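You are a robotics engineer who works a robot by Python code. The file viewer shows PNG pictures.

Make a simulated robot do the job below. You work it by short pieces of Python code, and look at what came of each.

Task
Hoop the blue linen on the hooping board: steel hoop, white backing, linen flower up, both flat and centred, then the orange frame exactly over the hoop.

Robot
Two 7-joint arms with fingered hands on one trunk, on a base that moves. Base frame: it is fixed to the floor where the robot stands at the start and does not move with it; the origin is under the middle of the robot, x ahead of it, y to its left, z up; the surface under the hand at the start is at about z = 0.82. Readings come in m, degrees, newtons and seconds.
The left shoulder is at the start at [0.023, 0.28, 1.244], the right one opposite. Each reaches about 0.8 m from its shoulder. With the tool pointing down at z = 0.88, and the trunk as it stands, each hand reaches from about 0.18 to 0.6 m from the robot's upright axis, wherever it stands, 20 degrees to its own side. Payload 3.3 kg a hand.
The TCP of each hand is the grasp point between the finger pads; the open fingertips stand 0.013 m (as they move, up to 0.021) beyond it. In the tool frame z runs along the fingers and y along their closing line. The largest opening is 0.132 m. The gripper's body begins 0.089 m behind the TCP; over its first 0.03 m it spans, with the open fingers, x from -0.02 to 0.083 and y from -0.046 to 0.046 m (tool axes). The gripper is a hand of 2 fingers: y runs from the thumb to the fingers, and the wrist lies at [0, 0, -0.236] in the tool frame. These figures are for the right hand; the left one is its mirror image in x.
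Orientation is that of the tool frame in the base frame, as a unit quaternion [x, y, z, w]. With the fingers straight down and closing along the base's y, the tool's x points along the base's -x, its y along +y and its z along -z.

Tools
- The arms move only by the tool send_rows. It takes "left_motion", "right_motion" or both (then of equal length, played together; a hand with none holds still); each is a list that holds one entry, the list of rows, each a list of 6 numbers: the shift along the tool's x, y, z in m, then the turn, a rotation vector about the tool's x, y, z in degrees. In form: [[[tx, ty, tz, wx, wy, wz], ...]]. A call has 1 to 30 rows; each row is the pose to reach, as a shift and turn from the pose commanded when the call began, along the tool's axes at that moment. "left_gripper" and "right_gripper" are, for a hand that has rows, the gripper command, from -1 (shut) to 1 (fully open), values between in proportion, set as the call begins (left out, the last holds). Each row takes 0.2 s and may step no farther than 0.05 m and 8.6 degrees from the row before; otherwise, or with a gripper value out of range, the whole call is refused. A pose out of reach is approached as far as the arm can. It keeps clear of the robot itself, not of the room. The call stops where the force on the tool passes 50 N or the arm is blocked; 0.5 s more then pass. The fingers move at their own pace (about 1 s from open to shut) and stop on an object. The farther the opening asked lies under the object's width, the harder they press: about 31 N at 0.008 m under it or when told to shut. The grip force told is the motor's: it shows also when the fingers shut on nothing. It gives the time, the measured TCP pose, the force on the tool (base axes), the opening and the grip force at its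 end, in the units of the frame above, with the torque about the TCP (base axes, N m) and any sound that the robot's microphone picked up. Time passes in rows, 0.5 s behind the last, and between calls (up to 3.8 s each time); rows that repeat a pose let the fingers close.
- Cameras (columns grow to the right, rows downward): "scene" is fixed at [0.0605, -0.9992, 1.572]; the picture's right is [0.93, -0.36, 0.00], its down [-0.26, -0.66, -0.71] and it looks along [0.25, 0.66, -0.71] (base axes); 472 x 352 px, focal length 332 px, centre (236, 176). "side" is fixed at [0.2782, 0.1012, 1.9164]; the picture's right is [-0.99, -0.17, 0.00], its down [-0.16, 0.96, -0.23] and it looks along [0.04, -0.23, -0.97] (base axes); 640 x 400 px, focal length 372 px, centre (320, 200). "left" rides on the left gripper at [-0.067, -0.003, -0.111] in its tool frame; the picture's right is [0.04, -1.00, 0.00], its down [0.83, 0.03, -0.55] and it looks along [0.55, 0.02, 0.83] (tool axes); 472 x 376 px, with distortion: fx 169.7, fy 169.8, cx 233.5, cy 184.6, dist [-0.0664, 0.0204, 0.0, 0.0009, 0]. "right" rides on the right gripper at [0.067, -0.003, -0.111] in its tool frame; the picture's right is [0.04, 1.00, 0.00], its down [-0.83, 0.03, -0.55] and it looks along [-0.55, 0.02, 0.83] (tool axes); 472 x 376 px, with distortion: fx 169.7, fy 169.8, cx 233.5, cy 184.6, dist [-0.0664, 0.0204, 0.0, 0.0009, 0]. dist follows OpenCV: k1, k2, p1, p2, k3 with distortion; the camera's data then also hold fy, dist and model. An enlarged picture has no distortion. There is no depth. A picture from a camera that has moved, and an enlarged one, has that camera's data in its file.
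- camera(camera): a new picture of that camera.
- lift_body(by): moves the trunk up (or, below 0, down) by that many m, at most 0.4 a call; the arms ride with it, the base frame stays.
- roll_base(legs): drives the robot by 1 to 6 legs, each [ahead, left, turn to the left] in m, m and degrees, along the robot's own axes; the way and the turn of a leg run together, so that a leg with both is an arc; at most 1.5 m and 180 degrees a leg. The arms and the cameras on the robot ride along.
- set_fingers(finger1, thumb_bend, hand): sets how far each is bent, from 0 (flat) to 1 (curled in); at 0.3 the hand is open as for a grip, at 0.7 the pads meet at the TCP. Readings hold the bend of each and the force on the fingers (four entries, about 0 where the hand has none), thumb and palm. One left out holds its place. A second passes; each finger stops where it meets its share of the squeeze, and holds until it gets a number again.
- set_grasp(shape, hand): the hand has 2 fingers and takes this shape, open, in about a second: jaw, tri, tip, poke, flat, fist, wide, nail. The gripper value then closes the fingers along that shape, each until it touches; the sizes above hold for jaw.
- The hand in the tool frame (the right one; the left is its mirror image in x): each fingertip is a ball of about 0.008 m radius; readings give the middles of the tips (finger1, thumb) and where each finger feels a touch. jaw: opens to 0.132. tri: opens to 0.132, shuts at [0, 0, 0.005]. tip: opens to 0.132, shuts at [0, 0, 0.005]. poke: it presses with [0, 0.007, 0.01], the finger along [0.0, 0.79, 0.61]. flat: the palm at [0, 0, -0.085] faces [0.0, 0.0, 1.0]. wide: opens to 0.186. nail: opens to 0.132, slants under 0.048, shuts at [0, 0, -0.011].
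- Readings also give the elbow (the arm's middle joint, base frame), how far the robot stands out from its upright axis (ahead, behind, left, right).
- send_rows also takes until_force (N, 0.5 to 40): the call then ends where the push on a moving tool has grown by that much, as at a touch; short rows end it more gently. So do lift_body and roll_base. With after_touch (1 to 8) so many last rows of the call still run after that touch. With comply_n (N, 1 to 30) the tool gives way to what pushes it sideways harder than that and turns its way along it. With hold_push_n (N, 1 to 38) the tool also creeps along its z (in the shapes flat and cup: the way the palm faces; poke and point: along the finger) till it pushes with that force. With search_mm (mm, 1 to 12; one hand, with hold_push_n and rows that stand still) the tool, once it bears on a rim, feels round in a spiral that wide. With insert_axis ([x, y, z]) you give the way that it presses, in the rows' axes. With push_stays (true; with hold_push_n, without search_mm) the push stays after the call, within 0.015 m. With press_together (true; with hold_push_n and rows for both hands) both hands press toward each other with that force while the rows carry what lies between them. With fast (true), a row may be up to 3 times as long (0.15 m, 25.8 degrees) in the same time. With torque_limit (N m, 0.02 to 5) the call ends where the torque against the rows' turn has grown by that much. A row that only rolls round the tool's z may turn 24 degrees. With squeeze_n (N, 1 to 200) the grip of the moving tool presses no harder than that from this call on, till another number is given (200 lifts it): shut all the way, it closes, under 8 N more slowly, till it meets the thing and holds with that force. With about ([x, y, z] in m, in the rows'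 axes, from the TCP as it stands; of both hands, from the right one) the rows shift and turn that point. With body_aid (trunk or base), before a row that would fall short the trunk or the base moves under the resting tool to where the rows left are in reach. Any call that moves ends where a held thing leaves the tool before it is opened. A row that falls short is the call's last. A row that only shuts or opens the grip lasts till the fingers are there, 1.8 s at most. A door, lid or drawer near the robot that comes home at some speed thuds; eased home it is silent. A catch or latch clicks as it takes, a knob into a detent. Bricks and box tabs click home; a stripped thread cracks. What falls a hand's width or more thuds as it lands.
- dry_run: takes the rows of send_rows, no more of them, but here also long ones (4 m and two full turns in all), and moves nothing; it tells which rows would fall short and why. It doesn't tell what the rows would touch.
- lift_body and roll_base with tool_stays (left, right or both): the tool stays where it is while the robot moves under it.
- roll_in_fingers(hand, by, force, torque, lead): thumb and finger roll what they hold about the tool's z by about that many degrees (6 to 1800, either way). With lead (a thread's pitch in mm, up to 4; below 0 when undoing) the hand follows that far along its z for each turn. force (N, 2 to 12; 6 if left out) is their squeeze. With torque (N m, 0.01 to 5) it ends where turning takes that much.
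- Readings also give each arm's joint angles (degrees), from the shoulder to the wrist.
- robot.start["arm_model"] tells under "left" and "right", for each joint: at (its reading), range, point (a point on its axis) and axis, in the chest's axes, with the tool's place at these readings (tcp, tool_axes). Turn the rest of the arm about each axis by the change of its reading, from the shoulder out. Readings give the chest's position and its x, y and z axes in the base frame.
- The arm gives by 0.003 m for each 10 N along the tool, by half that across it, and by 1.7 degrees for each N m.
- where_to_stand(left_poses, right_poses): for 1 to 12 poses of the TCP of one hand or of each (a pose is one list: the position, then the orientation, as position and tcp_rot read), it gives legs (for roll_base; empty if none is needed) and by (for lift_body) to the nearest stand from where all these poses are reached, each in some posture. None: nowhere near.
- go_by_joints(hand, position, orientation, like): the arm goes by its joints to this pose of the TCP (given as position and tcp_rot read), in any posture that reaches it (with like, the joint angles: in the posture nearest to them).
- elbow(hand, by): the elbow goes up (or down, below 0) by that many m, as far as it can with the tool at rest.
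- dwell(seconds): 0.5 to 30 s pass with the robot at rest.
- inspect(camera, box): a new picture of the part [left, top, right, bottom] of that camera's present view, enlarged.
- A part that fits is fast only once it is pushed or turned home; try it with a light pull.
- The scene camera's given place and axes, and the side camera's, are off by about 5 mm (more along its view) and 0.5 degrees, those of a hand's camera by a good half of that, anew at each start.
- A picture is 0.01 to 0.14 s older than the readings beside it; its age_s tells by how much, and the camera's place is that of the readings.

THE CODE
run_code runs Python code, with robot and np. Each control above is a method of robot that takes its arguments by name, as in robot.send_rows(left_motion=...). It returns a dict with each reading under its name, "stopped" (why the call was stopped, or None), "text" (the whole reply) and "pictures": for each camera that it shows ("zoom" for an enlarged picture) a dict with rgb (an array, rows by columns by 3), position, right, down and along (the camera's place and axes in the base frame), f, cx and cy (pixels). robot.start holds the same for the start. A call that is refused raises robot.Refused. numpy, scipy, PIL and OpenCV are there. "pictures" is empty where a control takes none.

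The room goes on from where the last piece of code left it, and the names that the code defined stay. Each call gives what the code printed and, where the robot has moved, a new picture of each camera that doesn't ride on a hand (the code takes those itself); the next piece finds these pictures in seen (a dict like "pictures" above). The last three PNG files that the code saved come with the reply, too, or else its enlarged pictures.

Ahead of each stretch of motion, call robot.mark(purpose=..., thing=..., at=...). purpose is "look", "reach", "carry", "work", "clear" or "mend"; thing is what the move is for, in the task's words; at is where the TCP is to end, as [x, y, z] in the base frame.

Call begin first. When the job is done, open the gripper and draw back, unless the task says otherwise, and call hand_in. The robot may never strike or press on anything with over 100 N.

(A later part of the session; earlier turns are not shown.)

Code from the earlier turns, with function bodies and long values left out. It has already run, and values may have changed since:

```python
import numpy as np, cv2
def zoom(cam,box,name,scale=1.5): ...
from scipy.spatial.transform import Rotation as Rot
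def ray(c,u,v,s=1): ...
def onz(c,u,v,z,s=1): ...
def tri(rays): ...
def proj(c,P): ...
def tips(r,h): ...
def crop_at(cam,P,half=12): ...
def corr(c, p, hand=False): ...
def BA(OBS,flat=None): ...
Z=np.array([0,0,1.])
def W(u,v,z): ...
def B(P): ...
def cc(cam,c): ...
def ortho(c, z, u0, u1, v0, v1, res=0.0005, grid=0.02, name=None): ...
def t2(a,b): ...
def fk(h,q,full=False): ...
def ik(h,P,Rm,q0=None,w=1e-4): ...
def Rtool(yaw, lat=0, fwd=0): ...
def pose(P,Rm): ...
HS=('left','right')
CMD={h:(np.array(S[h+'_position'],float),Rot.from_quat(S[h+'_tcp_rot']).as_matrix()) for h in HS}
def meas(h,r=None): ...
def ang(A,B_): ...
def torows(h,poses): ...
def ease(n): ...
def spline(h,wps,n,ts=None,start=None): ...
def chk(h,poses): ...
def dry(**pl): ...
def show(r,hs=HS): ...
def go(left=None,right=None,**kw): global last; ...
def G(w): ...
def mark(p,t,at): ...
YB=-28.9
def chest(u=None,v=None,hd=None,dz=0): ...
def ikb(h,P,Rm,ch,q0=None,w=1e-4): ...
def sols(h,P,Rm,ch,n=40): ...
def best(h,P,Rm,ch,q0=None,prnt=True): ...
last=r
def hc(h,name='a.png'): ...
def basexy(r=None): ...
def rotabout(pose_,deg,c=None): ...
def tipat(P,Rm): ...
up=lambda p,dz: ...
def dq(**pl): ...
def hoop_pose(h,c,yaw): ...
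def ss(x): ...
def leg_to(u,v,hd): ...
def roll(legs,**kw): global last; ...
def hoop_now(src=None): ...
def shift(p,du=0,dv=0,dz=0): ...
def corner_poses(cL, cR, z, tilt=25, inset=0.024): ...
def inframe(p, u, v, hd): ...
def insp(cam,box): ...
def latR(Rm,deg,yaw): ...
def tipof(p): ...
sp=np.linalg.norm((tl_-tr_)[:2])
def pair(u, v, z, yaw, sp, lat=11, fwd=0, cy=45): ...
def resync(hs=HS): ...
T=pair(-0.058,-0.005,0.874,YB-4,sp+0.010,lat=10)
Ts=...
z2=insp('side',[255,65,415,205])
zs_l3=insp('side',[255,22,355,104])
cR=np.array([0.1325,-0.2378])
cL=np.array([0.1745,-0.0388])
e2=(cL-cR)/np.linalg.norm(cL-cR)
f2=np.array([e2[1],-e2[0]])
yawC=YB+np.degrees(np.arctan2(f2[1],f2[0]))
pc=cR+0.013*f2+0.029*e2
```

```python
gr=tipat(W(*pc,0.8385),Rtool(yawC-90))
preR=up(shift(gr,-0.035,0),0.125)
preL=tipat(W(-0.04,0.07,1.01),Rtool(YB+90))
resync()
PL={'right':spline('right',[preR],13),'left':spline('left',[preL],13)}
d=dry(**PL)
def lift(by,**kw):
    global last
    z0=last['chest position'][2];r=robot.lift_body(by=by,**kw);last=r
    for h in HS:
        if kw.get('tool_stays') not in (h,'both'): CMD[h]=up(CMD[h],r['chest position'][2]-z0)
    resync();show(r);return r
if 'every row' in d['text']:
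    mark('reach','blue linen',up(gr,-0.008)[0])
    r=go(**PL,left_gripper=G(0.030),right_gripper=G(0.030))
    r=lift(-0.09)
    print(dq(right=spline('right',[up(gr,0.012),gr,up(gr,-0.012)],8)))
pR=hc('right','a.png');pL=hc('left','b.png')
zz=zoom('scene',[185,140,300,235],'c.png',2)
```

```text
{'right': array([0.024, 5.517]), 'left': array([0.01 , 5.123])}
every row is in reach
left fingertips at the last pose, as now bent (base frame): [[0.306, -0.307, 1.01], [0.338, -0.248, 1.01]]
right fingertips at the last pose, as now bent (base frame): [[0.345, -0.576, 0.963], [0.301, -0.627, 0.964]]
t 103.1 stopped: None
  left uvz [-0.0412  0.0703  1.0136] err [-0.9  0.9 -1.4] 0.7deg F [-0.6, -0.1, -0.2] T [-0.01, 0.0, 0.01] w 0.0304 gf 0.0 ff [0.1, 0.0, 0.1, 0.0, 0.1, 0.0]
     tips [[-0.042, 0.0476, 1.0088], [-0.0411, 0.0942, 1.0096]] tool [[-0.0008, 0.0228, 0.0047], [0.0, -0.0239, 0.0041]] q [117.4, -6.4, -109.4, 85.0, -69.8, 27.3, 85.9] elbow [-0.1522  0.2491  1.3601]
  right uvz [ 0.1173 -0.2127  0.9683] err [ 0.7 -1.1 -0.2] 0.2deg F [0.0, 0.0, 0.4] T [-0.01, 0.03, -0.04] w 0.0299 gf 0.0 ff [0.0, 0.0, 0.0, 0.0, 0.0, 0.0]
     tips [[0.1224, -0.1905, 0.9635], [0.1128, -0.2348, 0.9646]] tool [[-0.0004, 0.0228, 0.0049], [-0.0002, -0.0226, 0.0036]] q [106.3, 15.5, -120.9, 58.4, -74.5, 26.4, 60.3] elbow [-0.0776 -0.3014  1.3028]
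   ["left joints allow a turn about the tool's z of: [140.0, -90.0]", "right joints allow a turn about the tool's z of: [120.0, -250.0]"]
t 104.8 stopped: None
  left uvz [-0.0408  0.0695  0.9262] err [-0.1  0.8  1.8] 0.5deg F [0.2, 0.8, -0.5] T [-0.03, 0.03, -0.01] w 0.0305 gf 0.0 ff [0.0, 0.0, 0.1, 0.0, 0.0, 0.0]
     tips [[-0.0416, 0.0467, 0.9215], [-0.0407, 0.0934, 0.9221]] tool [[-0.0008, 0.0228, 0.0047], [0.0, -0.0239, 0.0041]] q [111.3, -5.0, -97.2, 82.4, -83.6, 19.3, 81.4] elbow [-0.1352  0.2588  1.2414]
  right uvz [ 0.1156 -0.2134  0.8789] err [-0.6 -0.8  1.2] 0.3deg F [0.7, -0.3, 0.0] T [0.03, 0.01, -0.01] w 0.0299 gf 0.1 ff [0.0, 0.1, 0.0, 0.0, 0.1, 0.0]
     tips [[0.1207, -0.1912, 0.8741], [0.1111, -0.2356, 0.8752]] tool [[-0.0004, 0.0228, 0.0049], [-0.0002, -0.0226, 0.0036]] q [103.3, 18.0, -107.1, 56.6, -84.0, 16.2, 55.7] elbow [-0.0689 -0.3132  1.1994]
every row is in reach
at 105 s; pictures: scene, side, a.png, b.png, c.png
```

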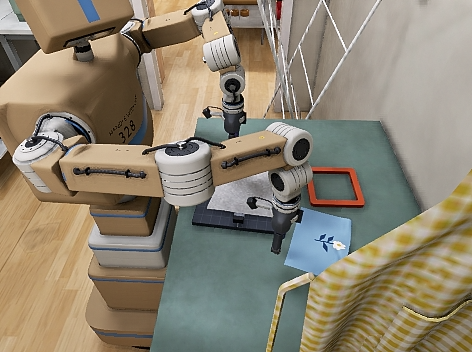

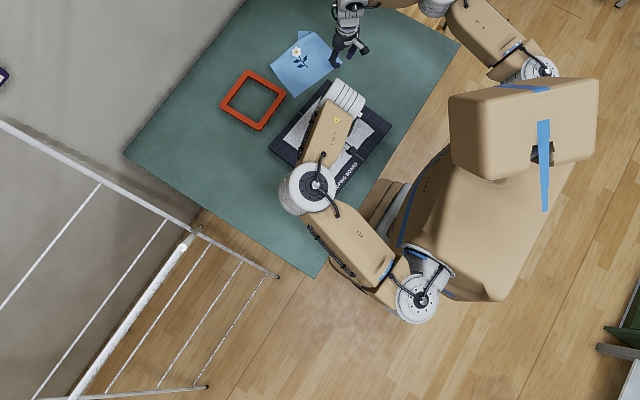

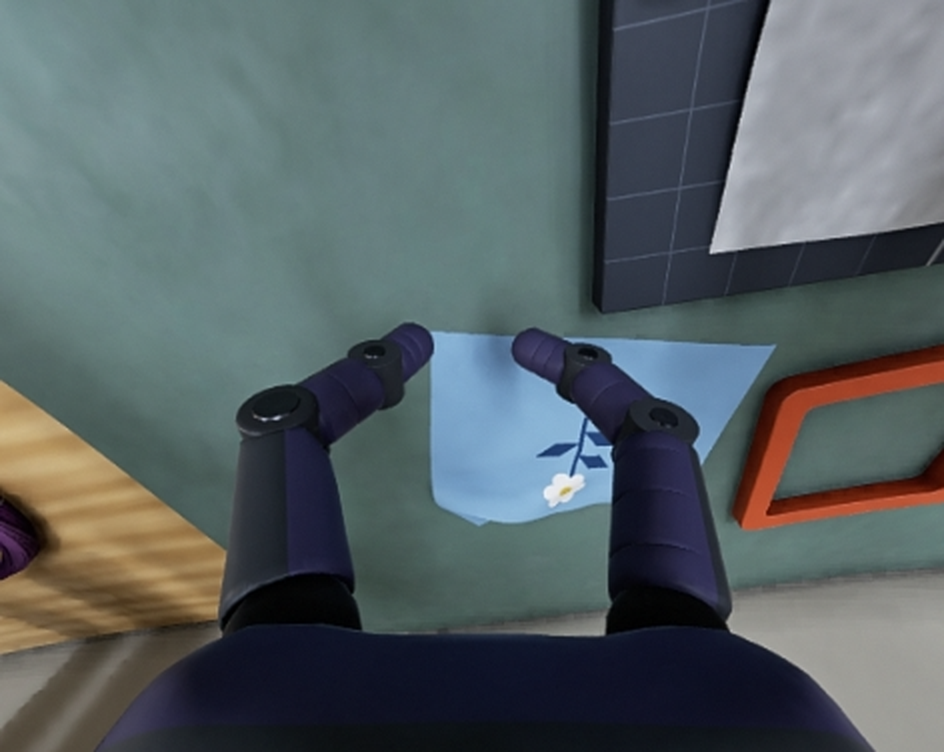

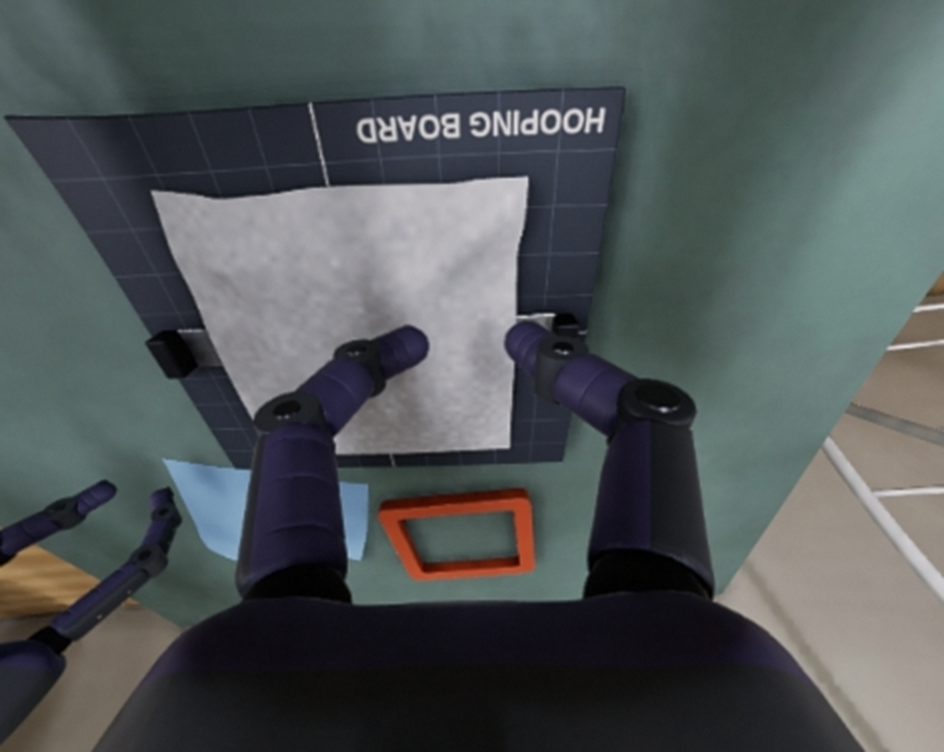

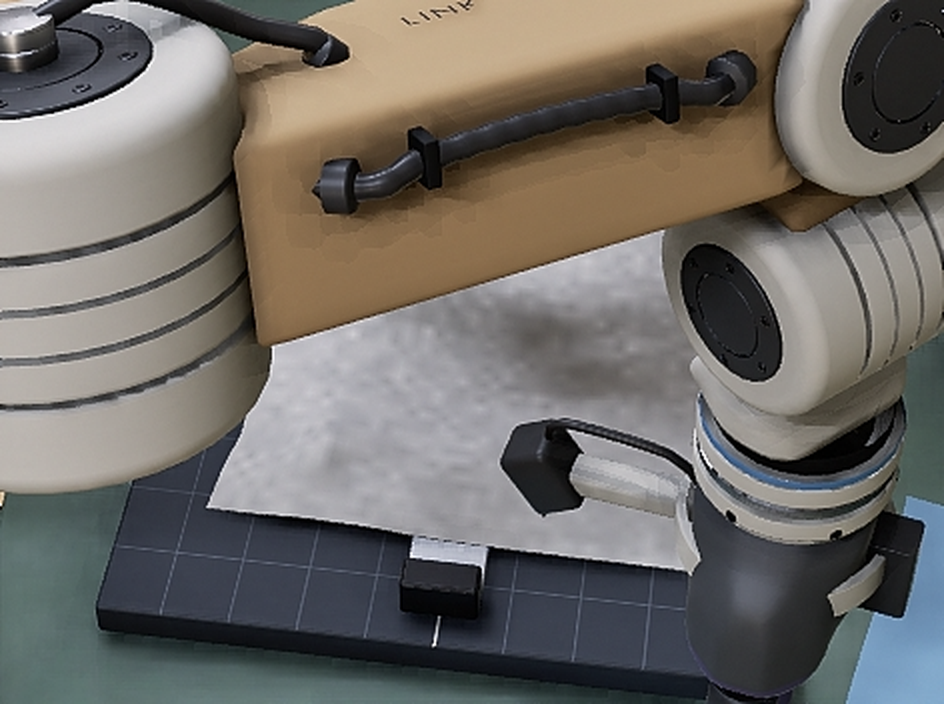

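```python
for q in [(440,331),(776,345),(431,400)]: print(q,B(onz(cc('right',pR),*q,0.8232,2)))
mark('reach','blue linen',up(gr,-0.008)[0])
r=go(right=spline('right',[up(gr,0.012),up(gr,-0.002)],6))
r=go(right=[up(gr,dz) for dz in (-0.005,-0.006,-0.006,-0.006,-0.006)],hold_push_n=4)
if r['right_contact_force'][2]>2:
    mark('work','blue linen',CMD['right'][0])
    r=go(right=[CMD['right']]*8,right_gripper=-1,hold_push_n=4,squeeze_n=15)
pR=hc('right','a.png')
zz=zoom('side',[270,15,370,100],'b.png',1.5)
zz=zoom('scene',[260,195,360,285],'c.png',2)
```

```text
(440, 331) [ 0.1337 -0.2325  0.8232]
(776, 345) [ 0.1756 -0.0394  0.8232]
(431, 400) [ 0.1802 -0.2483  0.8232]
t 107.0 stopped: None
  right uvz [ 0.1517 -0.2134  0.8431] err [-0.1 -1.3  1.6] 0.1deg F [0.2, 0.2, 0.7] T [0.01, -0.02, 0.02] w 0.03 gf 0.0 ff [0.0, 0.0, 0.0, 0.0, 0.1, 0.0]
     tips [[0.1568, -0.1911, 0.8382], [0.1472, -0.2355, 0.8395]] tool [[-0.0004, 0.0228, 0.0049], [-0.0002, -0.0226, 0.0036]] q [99.9, 4.9, -130.6, 34.2, -71.6, 36.9, 50.6] elbow [-0.0648 -0.2525  1.1703]
   ["right joints allow a turn about the tool's z of: [130.0, -240.0]"]
t 108.2 stopped: None
  right uvz [ 0.1516 -0.2114  0.8342] err [0. 0. 0.] 0.0deg F [0.6, -1.4, 7.0] T [-0.02, 0.02, 0.0] w 0.0307 gf 0.0 ff [0.0, 0.1, 0.1, 0.0, 0.0, 0.0]
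     tips [[0.1549, -0.1897, 0.8293], [0.1471, -0.2335, 0.8305]] tool [[0.0012, 0.0219, 0.005], [-0.0002, -0.0226, 0.0036]] q [98.8, 4.7, -130.8, 33.6, -70.7, 36.6, 50.8] elbow [-0.0629 -0.249   1.1624]
   ["right joints allow a turn about the tool's z of: [130.0, -240.0]"]
t 110.2 stopped: None
  right uvz [ 0.1525 -0.2118  0.8366] err [0. 0. 0.] 0.0deg F [0.4, 0.3, 5.5] T [0.02, -0.08, -0.01] w 0.0 gf 14.9 ff [0.0, 0.0, 0.2, 0.0, 0.0, 0.0]
     tips [[0.1546, -0.2042, 0.831], [0.1508, -0.2185, 0.8306]] tool [[-0.0005, 0.0079, 0.0056], [0.0003, -0.0069, 0.006]] q [99.0, 4.8, -130.6, 33.6, -70.8, 36.7, 50.7] elbow [-0.0651 -0.2493  1.1675]
   ["right joints allow a turn about the tool's z of: [130.0, -240.0]"]
at 110 s; pictures: scene, side, a.png, b.png, c.png
```

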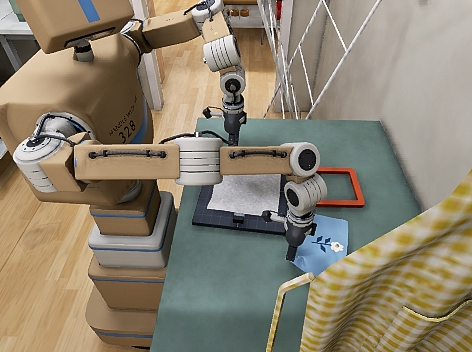

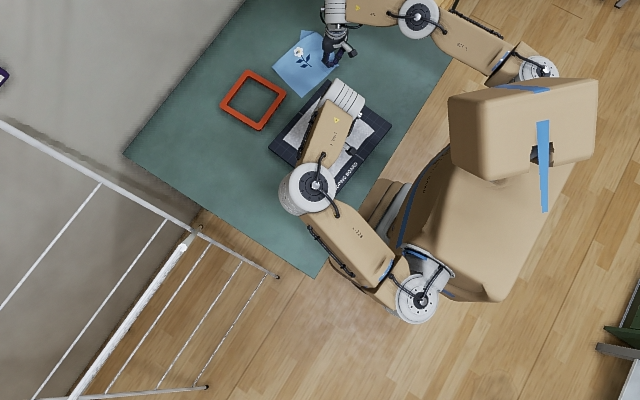

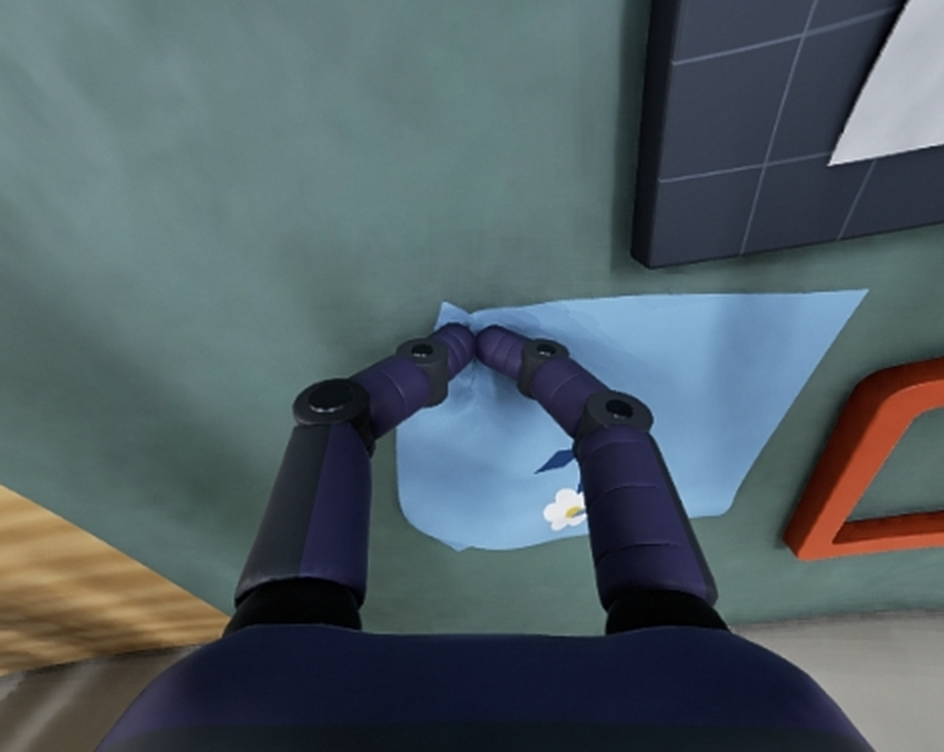

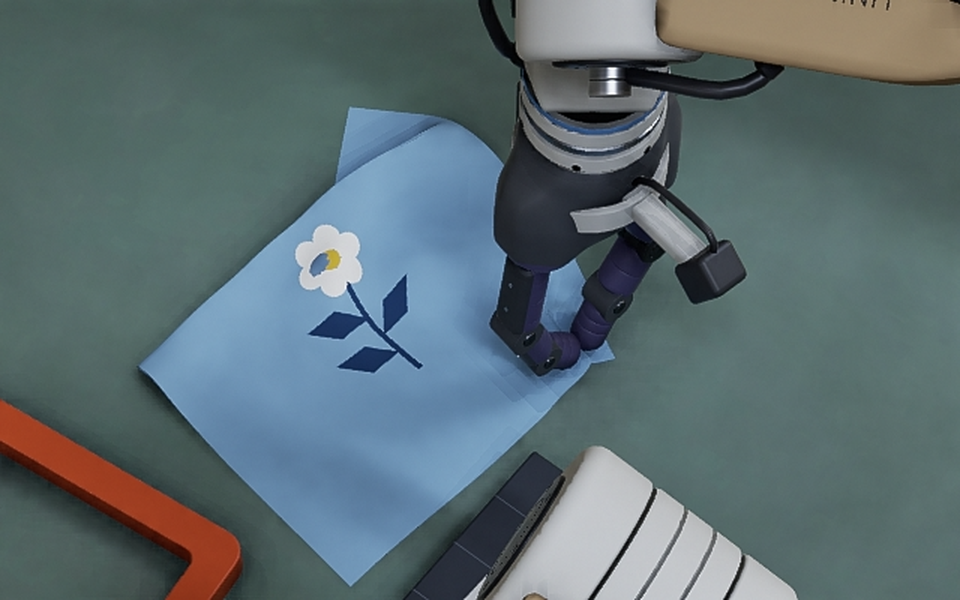

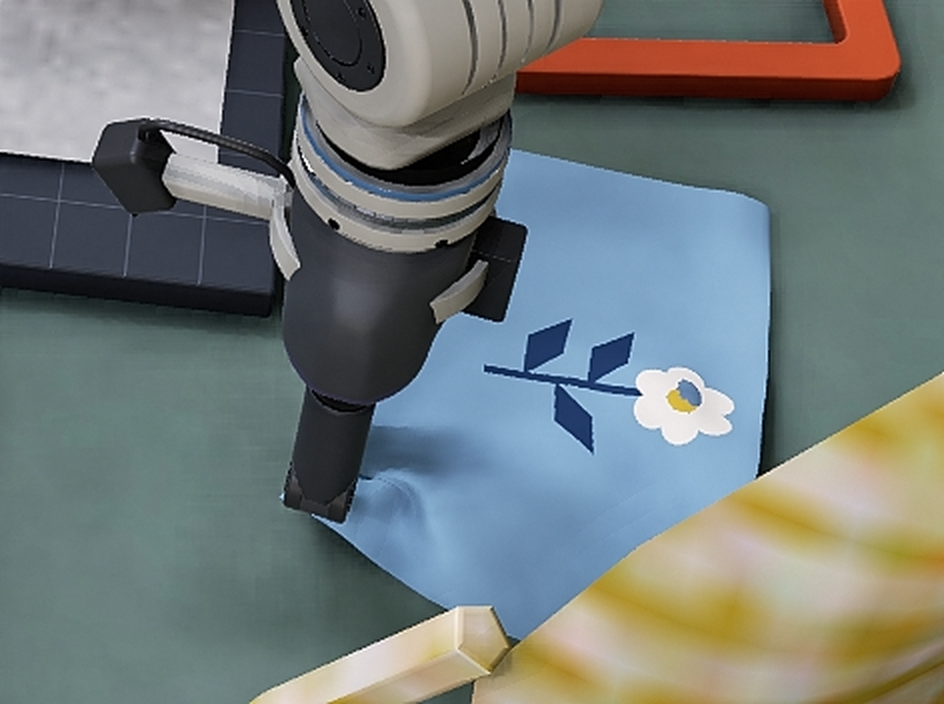

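```python
def rr(yaw,lat=0,fwd=0,side=-1):
    a=np.radians(yaw);e_=np.array([-np.sin(a),np.cos(a),0])
    return Rot.from_rotvec(-e_*np.radians(fwd)).as_matrix()@latR(Rtool(yaw+90*side),lat,yaw)
wps=[tipat(W(0.153,-0.218,0.846),rr(yawC)),tipat(W(0.152,-0.29,0.855),rr(yawC,-3,3)),tipat(W(0.118,-0.355,0.855),rr(yawC+5,-8,2)),tipat(W(0.05,-0.392,0.853),rr(yawC+10,-13)),tipat(W(0.0,-0.403,0.848),rr(YB,-16))]
pth=spline('right',wps,24)
d=dry(right=pth)
if 'every row' in d['text']:
    mark('carry','blue linen',wps[-1][0])
    r=go(right=pth)
pR=hc('right','a.png');pL=hc('left','b.png')
zs=insp('side',[290,0,450,120]);ortho(cc('side',zs),0.8235,-0.1,0.3,-0.5,-0.08,0.0005,0.02,'c.png');
```

```text
{'right': array([0.019, 1.599])}
every row is in reach
right fingertips at the last pose, as now bent (base frame): [[0.133, -0.704, 0.847], [0.126, -0.716, 0.842]]
t 116.3 stopped: None
  right uvz [-0.0008 -0.4042  0.8499] err [-0.7  0.5 -2.9] 0.0deg F [0.2, 0.0, 0.1] T [0.01, 0.02, 0.01] w 0.0 gf 14.9 ff [0.0, 0.0, 0.1, 0.0, 0.0, 0.0]
     tips [[-0.0012, -0.3983, 0.8468], [-0.001, -0.4073, 0.845]] tool [[0.0004, 0.0049, 0.0046], [0.0002, -0.0043, 0.0039]] q [111.8, 69.2, -117.8, 91.8, -72.6, 20.5, 29.0] elbow [-0.207  -0.5262  1.1792]
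   ["right joints allow a turn about the tool's z of: [140.0, -200.0]"]
at 118 s; pictures: scene, side, a.png, b.png, c.png
```

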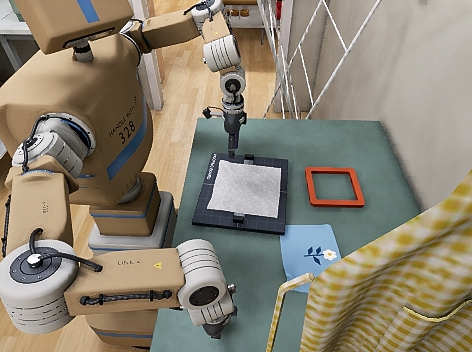

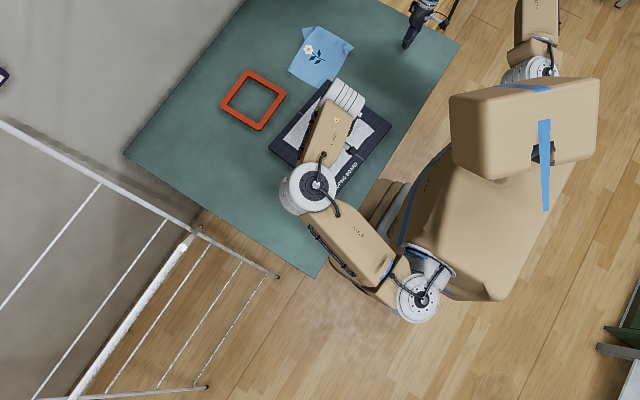

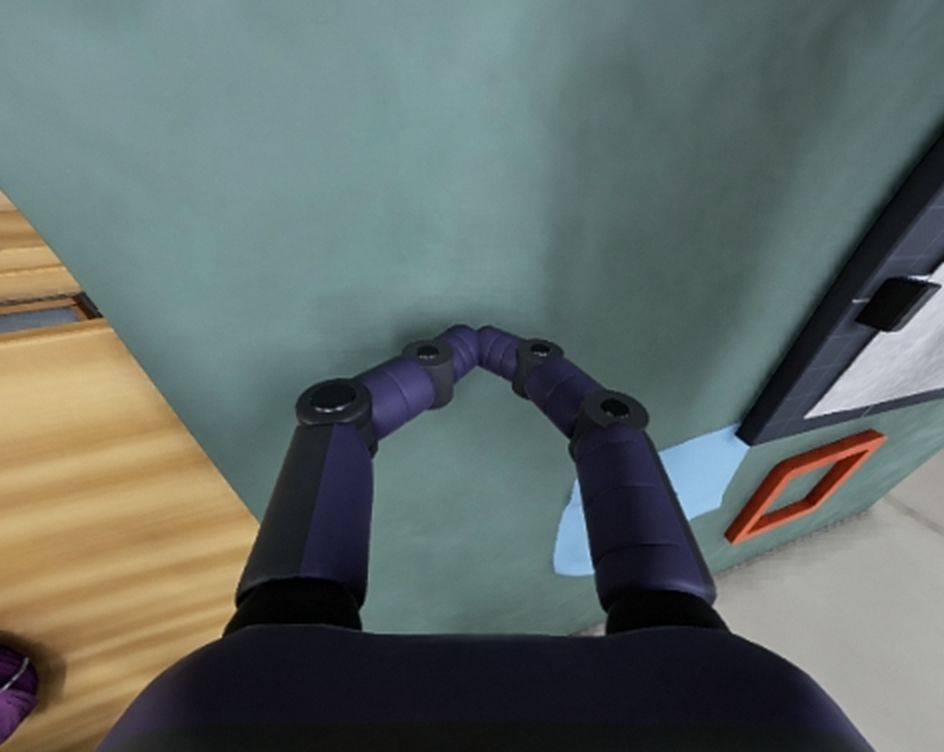

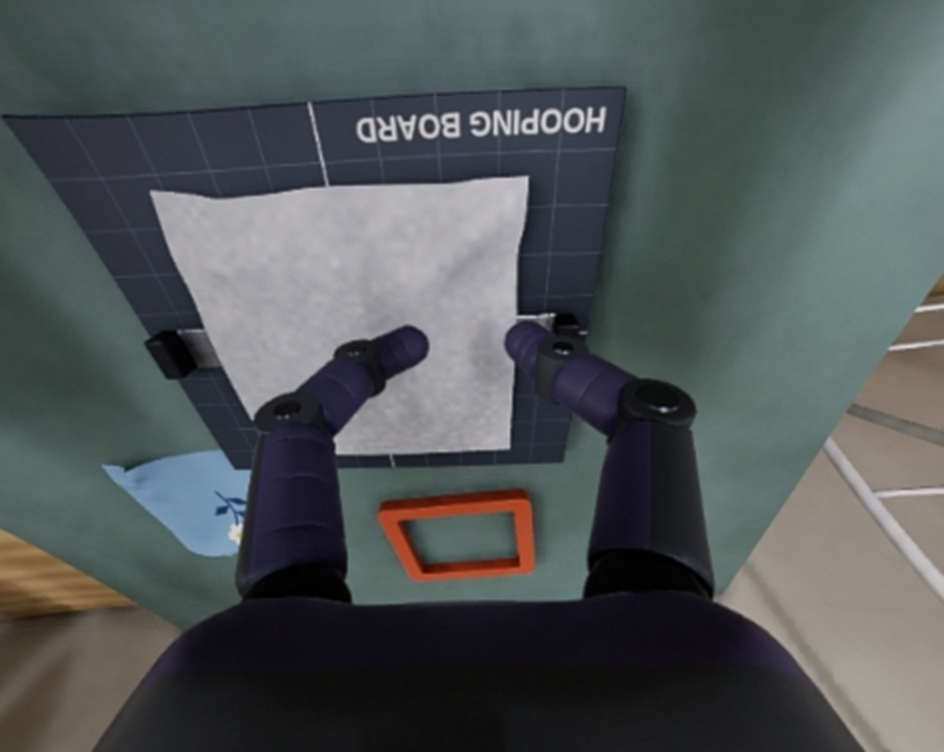

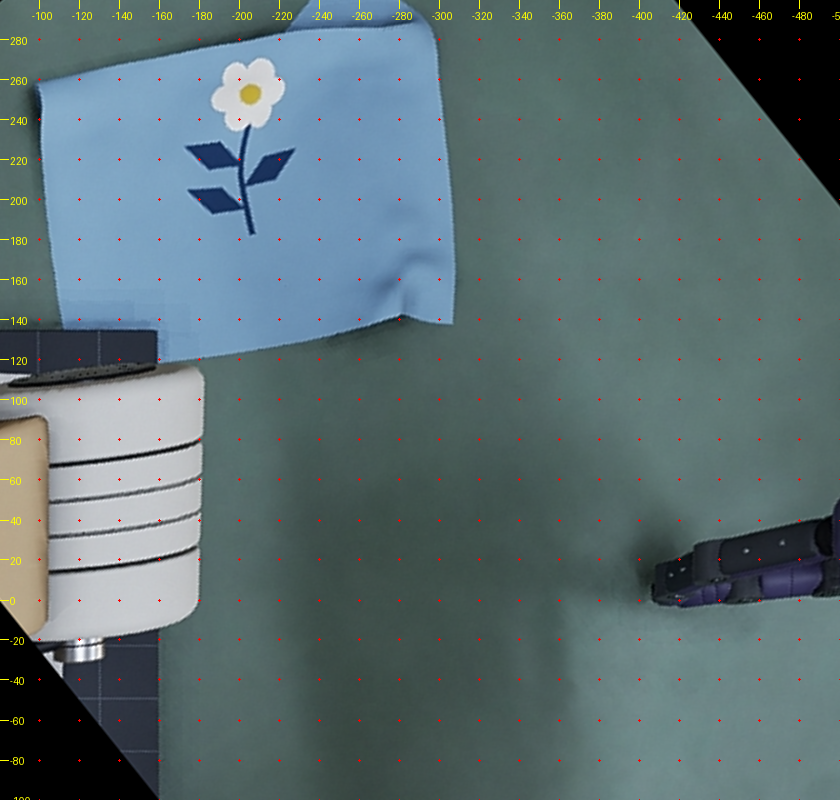

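```python
zz=zoom('scene',[255,205,350,290],'a.png',2)
zz2=zoom('right',[300,170,410,270],'b.png',2)
zs=insp('side',[275,15,375,100]);ortho(cc('side',zs),0.8235,0.08,0.34,-0.34,-0.06,0.00035,0.02,'c.png');
```

```text
at 121 s; pictures: a.png, b.png, c.png
```

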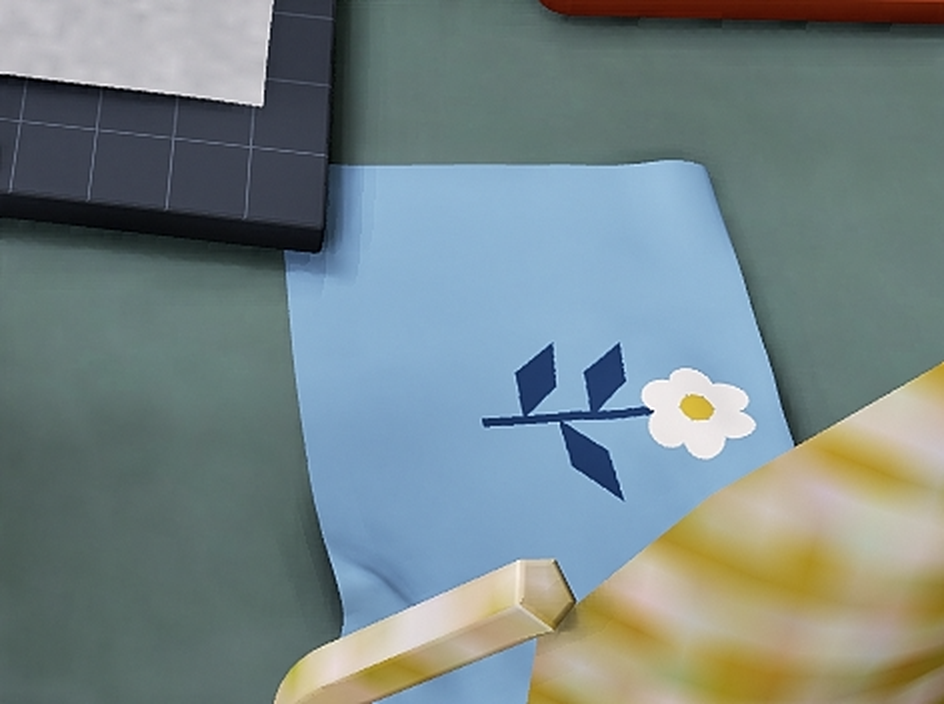

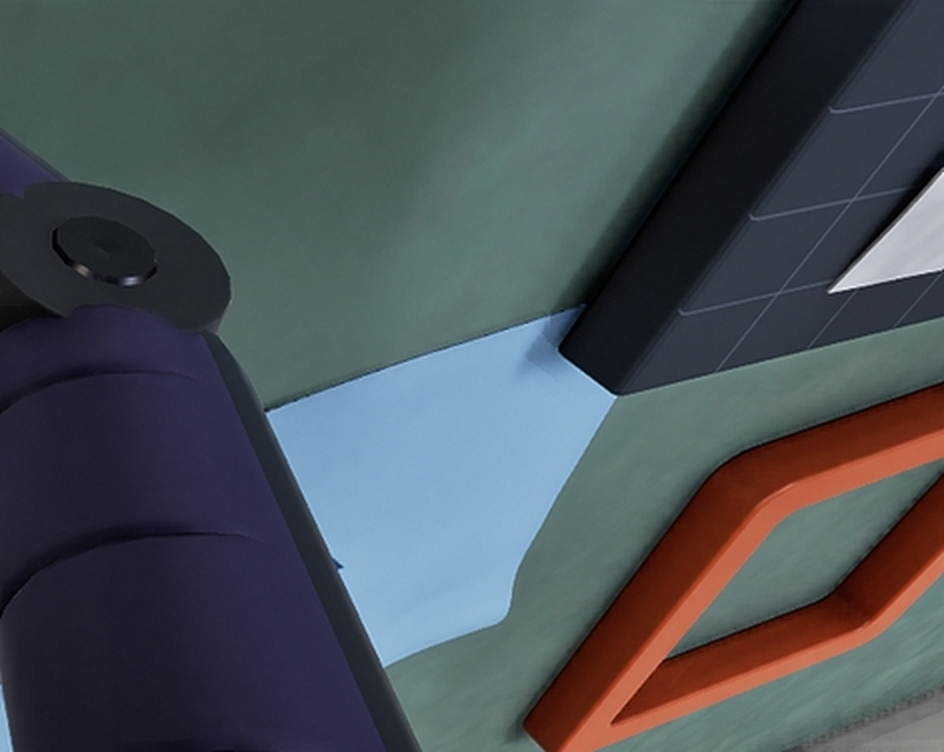

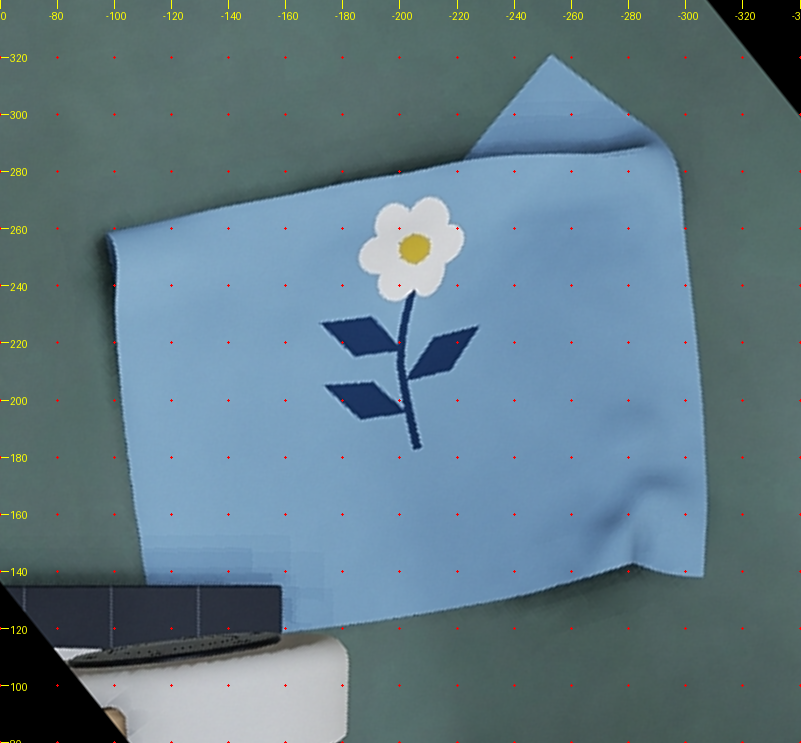

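```python
YT=-23.05
def tedge(v): return -0.2321+(0.3662-v)*0.1024
c=cc('side',seen['side'])
zs=insp('side',[370,20,470,170]);ortho(cc('side',zs),0.8225,-0.25,0.0,-0.56,-0.12,0.0005,0.02,'a.png');print(tedge(-0.2),tedge(-0.5))
def epair(u,v,z,yaw,sp=0.16,fwd=60,lat=8):
    a=np.radians(yaw);e_=np.array([-np.sin(a),np.cos(a),0]);m=W(u,v,z)
    return {'left':tipat(m+e_*sp/2,Rtool(yaw,lat,fwd)),'right':tipat(m-e_*sp/2,Rtool(yaw,-lat,fwd))}
for dist in (0.42,0.48):
  for fw in (55,70):
    for dz in (-0.09,0):
        T=epair(-0.167,-0.32,0.826,YT,fwd=fw,lat=12);ch=chest(-0.167-dist*0.995,-0.32-dist*0.102,YT,dz)
        print(dist,fw,dz,best('left',*T['left'],ch),best('right',*T['right'],ch))
for ub in (-0.46,-0.52):
    for (u,z,fw) in [(0.15,1.04,50),(0.03,0.95,45),(-0.085,0.855,35)]:
        T=epair(u,0,z,YB,fwd=fw,lat=12);ch=chest(ub,0,YB,-0.09)
        print(ub,u,best('left',*T['left'],ch))
ortho(cc('side',seen['side']),0.0,-1.7,0.0,-1.2,0.9,0.002,0.2,'b.png');
```

```text
-0.17412112 -0.14340112
0.42 55 -0.09 [ 65  23 -98 122 -45 -84 -37] e=0mm m=22 el=[ 0.27  0.37 -0.12] [ 66  24 -99 122 -48 -84 -33] e=0mm m=21 el=[ 0.27 -0.37 -0.12]
0.42 55 0 [  52   18 -124  103   61  -67 -119] e=0mm m=23 el=[ 0.23  0.35 -0.19] [  51   20 -122  103   61  -66 -121] e=0mm m=22 el=[ 0.22 -0.36 -0.19]
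0.42 70 -0.09 [  75    8 -124  116  -49 -100   -8] e=0mm m=14 el=[ 0.29  0.3  -0.09] [  75    9 -125  117  -50 -101   -7] e=0mm m=14 el=[ 0.29 -0.3  -0.09]
0.42 70 0 [  20   17  -93   91   67  -32 -153] e=0mm m=17 el=[ 0.11  0.34 -0.27] [  19   19  -91   93   66  -32 -153] e=0mm m=18 el=[ 0.11 -0.35 -0.27]
0.48 55 -0.09 [  71   25 -104  112  -18  -72  -58] e=0mm m=31 el=[ 0.27  0.38 -0.1 ] [  71   27 -105  113  -16  -71  -61] e=0mm m=31 el=[ 0.27 -0.38 -0.1 ]
0.48 55 0 [  54   22 -111   96   27  -61  -97] e=0mm m=36 el=[ 0.24  0.36 -0.17] [  51   24 -107   96   29  -60 -102] e=0mm m=39 el=[ 0.23 -0.37 -0.18]
0.48 70 -0.09 [  87   -3 -136  105  -59  -85   18] e=0mm m=11 el=[ 0.3   0.25 -0.04] [  46   21 -107  104   73  -55 -148] e=0mm m=10 el=[ 0.21 -0.36 -0.2 ]
0.48 70 0 [  41   15 -113   82   63  -46 -126] e=0mm m=20 el=[ 0.2   0.33 -0.22] [  40   17 -112   83   63  -45 -127] e=0mm m=21 el=[ 0.19 -0.34 -0.22]
-0.46 0.15 [ 117   13 -109   86  -51  -18  -22] e=0mm m=32 el=[0.28 0.32 0.12]
-0.46 0.03 [ 115   13 -113  116  -60  -32    5] e=0mm m=24 el=[0.28 0.32 0.11]
-0.46 -0.085 [ 111    0 -123  130  -62  -39   33] e=0mm m=13 el=[0.29 0.26 0.09]
-0.52 0.15 [ 112    7 -110   64  -46  -10  -35] e=0mm m=29 el=[0.29 0.29 0.1 ]
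-0.52 0.03 [ 112   14 -115  101  -50  -27  -11] e=0mm m=32 el=[0.29 0.32 0.1 ]
-0.52 -0.085 [ 104   11 -116  117  -58  -36    8] e=0mm m=25 el=[0.3  0.31 0.06]
at 123 s; pictures: a.png, b.png
```

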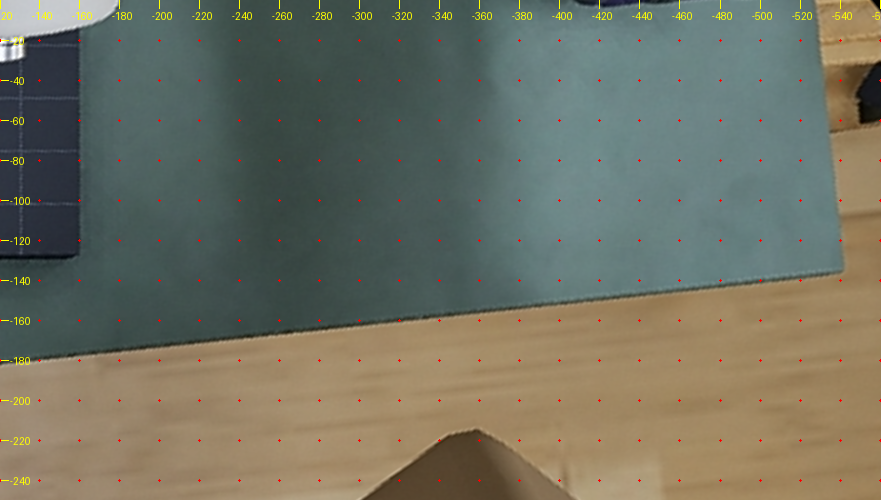

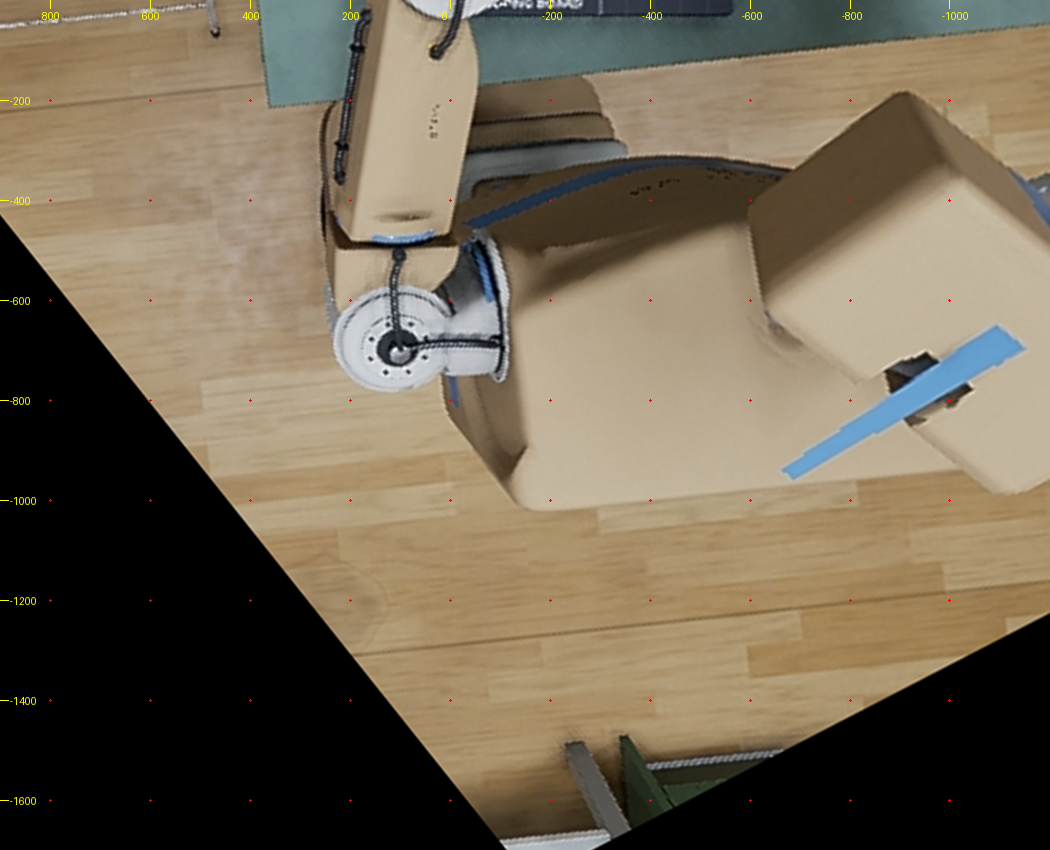

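```python
resync()
yawD=YB+7.2
gd=tipat(W(0.1575,-0.2065,0.8385),Rtool(yawD-90))
pth=spline('right',[tipat(W(0.05,-0.33,0.875),rr(yawD-3,-8)),up(shift(gd,-0.01,-0.005),0.035),up(gd,0.0)],14)
print(dq(right=pth+[up(gd,-0.01),shift(gd,0,-0.06,-0.01)]))
```

```text
every row is in reach
at 125 s; pictures: scene, side
```

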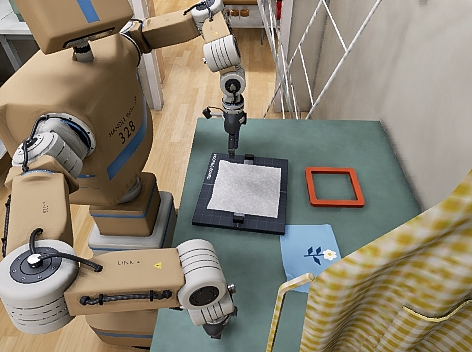

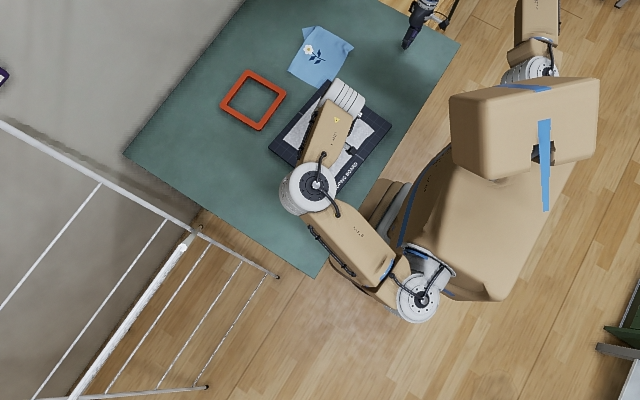

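```python
mark('mend','blue linen',up(gd,-0.008)[0])
r=go(right=pth,right_gripper=1)
r=go(right=[up(gd,dz) for dz in (-0.004,-0.006,-0.006,-0.006,-0.006)],hold_push_n=4)
if r['right_contact_force'][2]>2:
    g1=shift(CMD['right'],-0.003,-0.075)
    r=go(right=spline('right',[g1],9),hold_push_n=4)
pR=hc('right','a.png')
zs=insp('side',[285,0,405,100]);ortho(cc('side',zs),0.8235,0.06,0.36,-0.44,-0.1,0.0004,0.02,'b.png');
```

```text
t 129.7 stopped: None
  right uvz [ 0.1586 -0.2088  0.8434] err [-0.2 -2.5 -0.1] 0.5deg F [0.1, -0.6, -0.9] T [0.0, -0.01, 0.04] w 0.132 gf 0.0 ff [0.0, 0.0, 0.1, 0.0, 0.0, 0.0]
     tips [[0.1491, -0.1358, 0.8385], [0.1668, -0.2818, 0.8378]] tool [[0.0008, 0.0736, 0.0051], [0.0004, -0.0735, 0.0054]] q [99.1, 1.5, -137.9, 29.8, -68.4, 44.1, 33.0] elbow [-0.0646 -0.2347  1.1668]
   ["right joints allow a turn about the tool's z of: [140.0, -220.0]"]
t 131.1 stopped: None
  right uvz [ 0.157  -0.2072  0.8334] err [0. 0. 0.] 0.0deg F [0.4, 0.1, 3.5] T [0.0, 0.0, 0.03] w 0.132 gf 0.0 ff [0.1, 0.1, 0.0, 0.1, 0.0, 0.0]
     tips [[0.1477, -0.1322, 0.8286], [0.1664, -0.2823, 0.8284]] tool [[0.0001, 0.0756, 0.0049], [-0.0002, -0.0757, 0.0049]] q [97.7, 1.4, -137.8, 29.2, -67.3, 43.4, 33.5] elbow [-0.0637 -0.2349  1.1594]
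   ["right joints allow a turn about the tool's z of: [140.0, -220.0]"]
t 133.2 stopped: None
  right uvz [ 0.1547 -0.2827  0.834 ] err [0. 0. 0.] 0.0deg F [0.4, 0.7, 4.4] T [0.01, -0.05, 0.02] w 0.1314 gf 0.0 ff [0.0, 0.0, 0.1, 0.1, 0.1, 0.0]
     tips [[0.1457, -0.21, 0.8281], [0.164, -0.3564, 0.8289]] tool [[0.0001, 0.0732, 0.0061], [-0.0003, -0.0743, 0.0049]] q [99.5, 13.8, -132.0, 36.7, -69.0, 35.9, 26.0] elbow [-0.0649 -0.2985  1.1717]
   ["right joints allow a turn about the tool's z of: [160.0, -210.0]"]
at 133 s; pictures: scene, side, a.png, b.png
```

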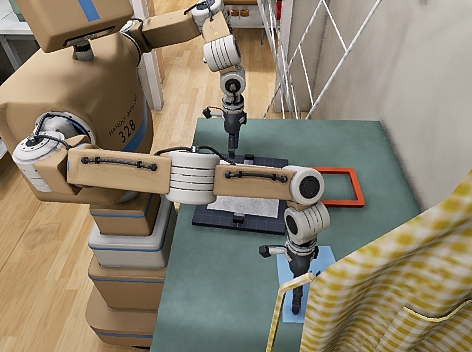

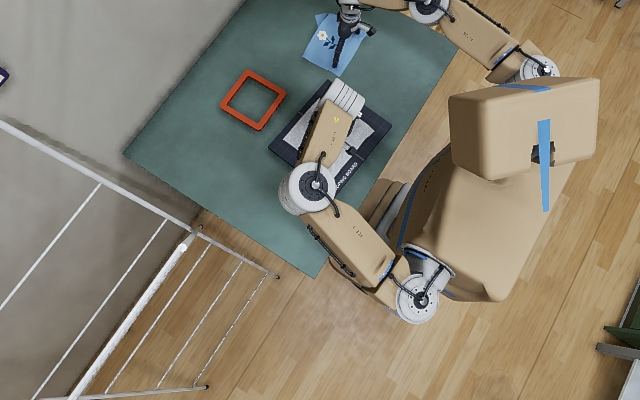

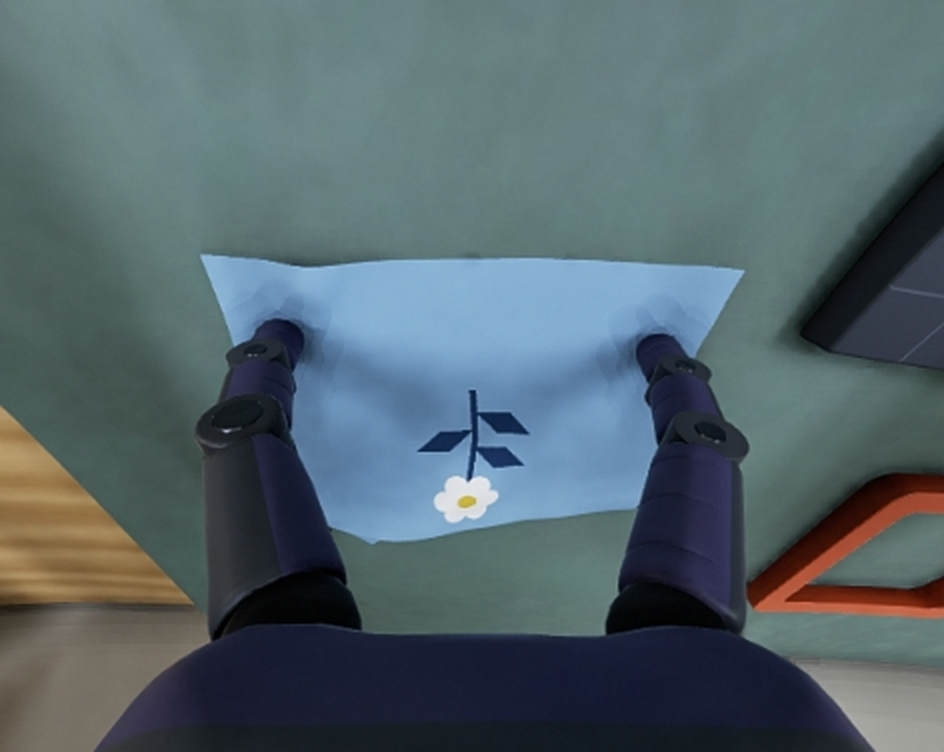

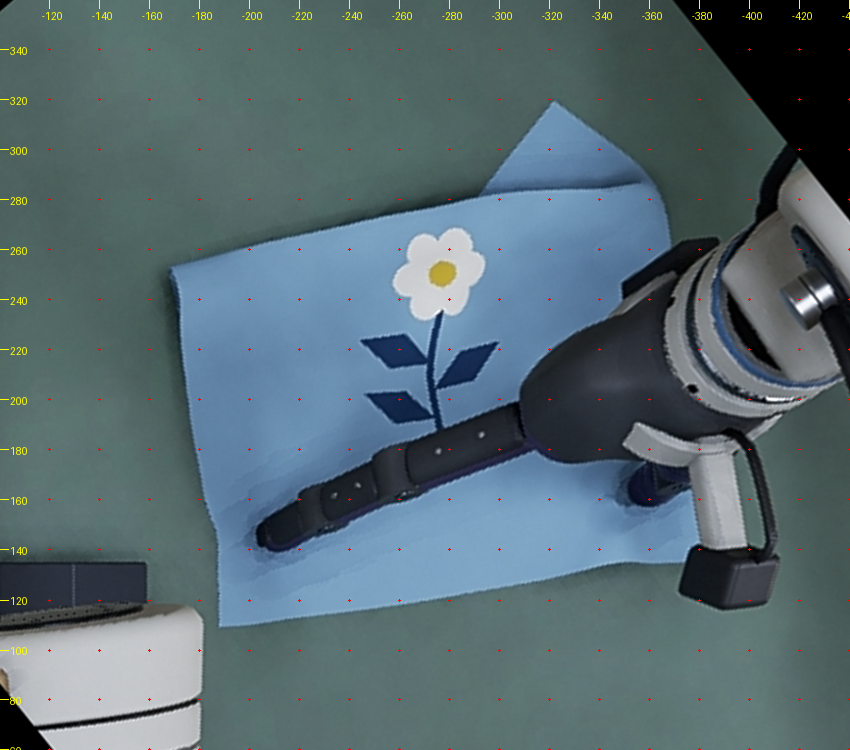

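```python
z_=CMD['right'][0][2]
g2=(W(-0.1500,-0.305,z_),Rtool(YB+4.6-90))
pth=spline('right',[(W(0.10,-0.297,z_),Rtool(YB+6.5-90)),g2],24)
d=dry(right=pth)
if 'every row' in d['text']:
    mark('carry','blue linen',g2[0])
    r=go(right=pth,hold_push_n=4)
pR=hc('right','a.png')
zs=insp('side',[330,20,470,150]);ortho(cc('side',zs),0.8235,-0.23,0.1,-0.46,-0.12,0.0004,0.02,'b.png');
```

```text
{'right': array([0.017, 0.145])}
right hand would fall short: row 22, 23, 24 (row 22: joint 3, 4 at its end (1 is at the shoulder); short by 0.007 m and 0.0 degrees; the last pose is in reach with the trunk moved by 0.05 m; with body_aid the robot looks for a place from which the rows are in reach)
right fingertips at the last pose, as now bent (base frame): [[0.075, -0.487, 0.825], [0.015, -0.621, 0.827]]
at 133 s; pictures: scene, side, a.png, b.png
```

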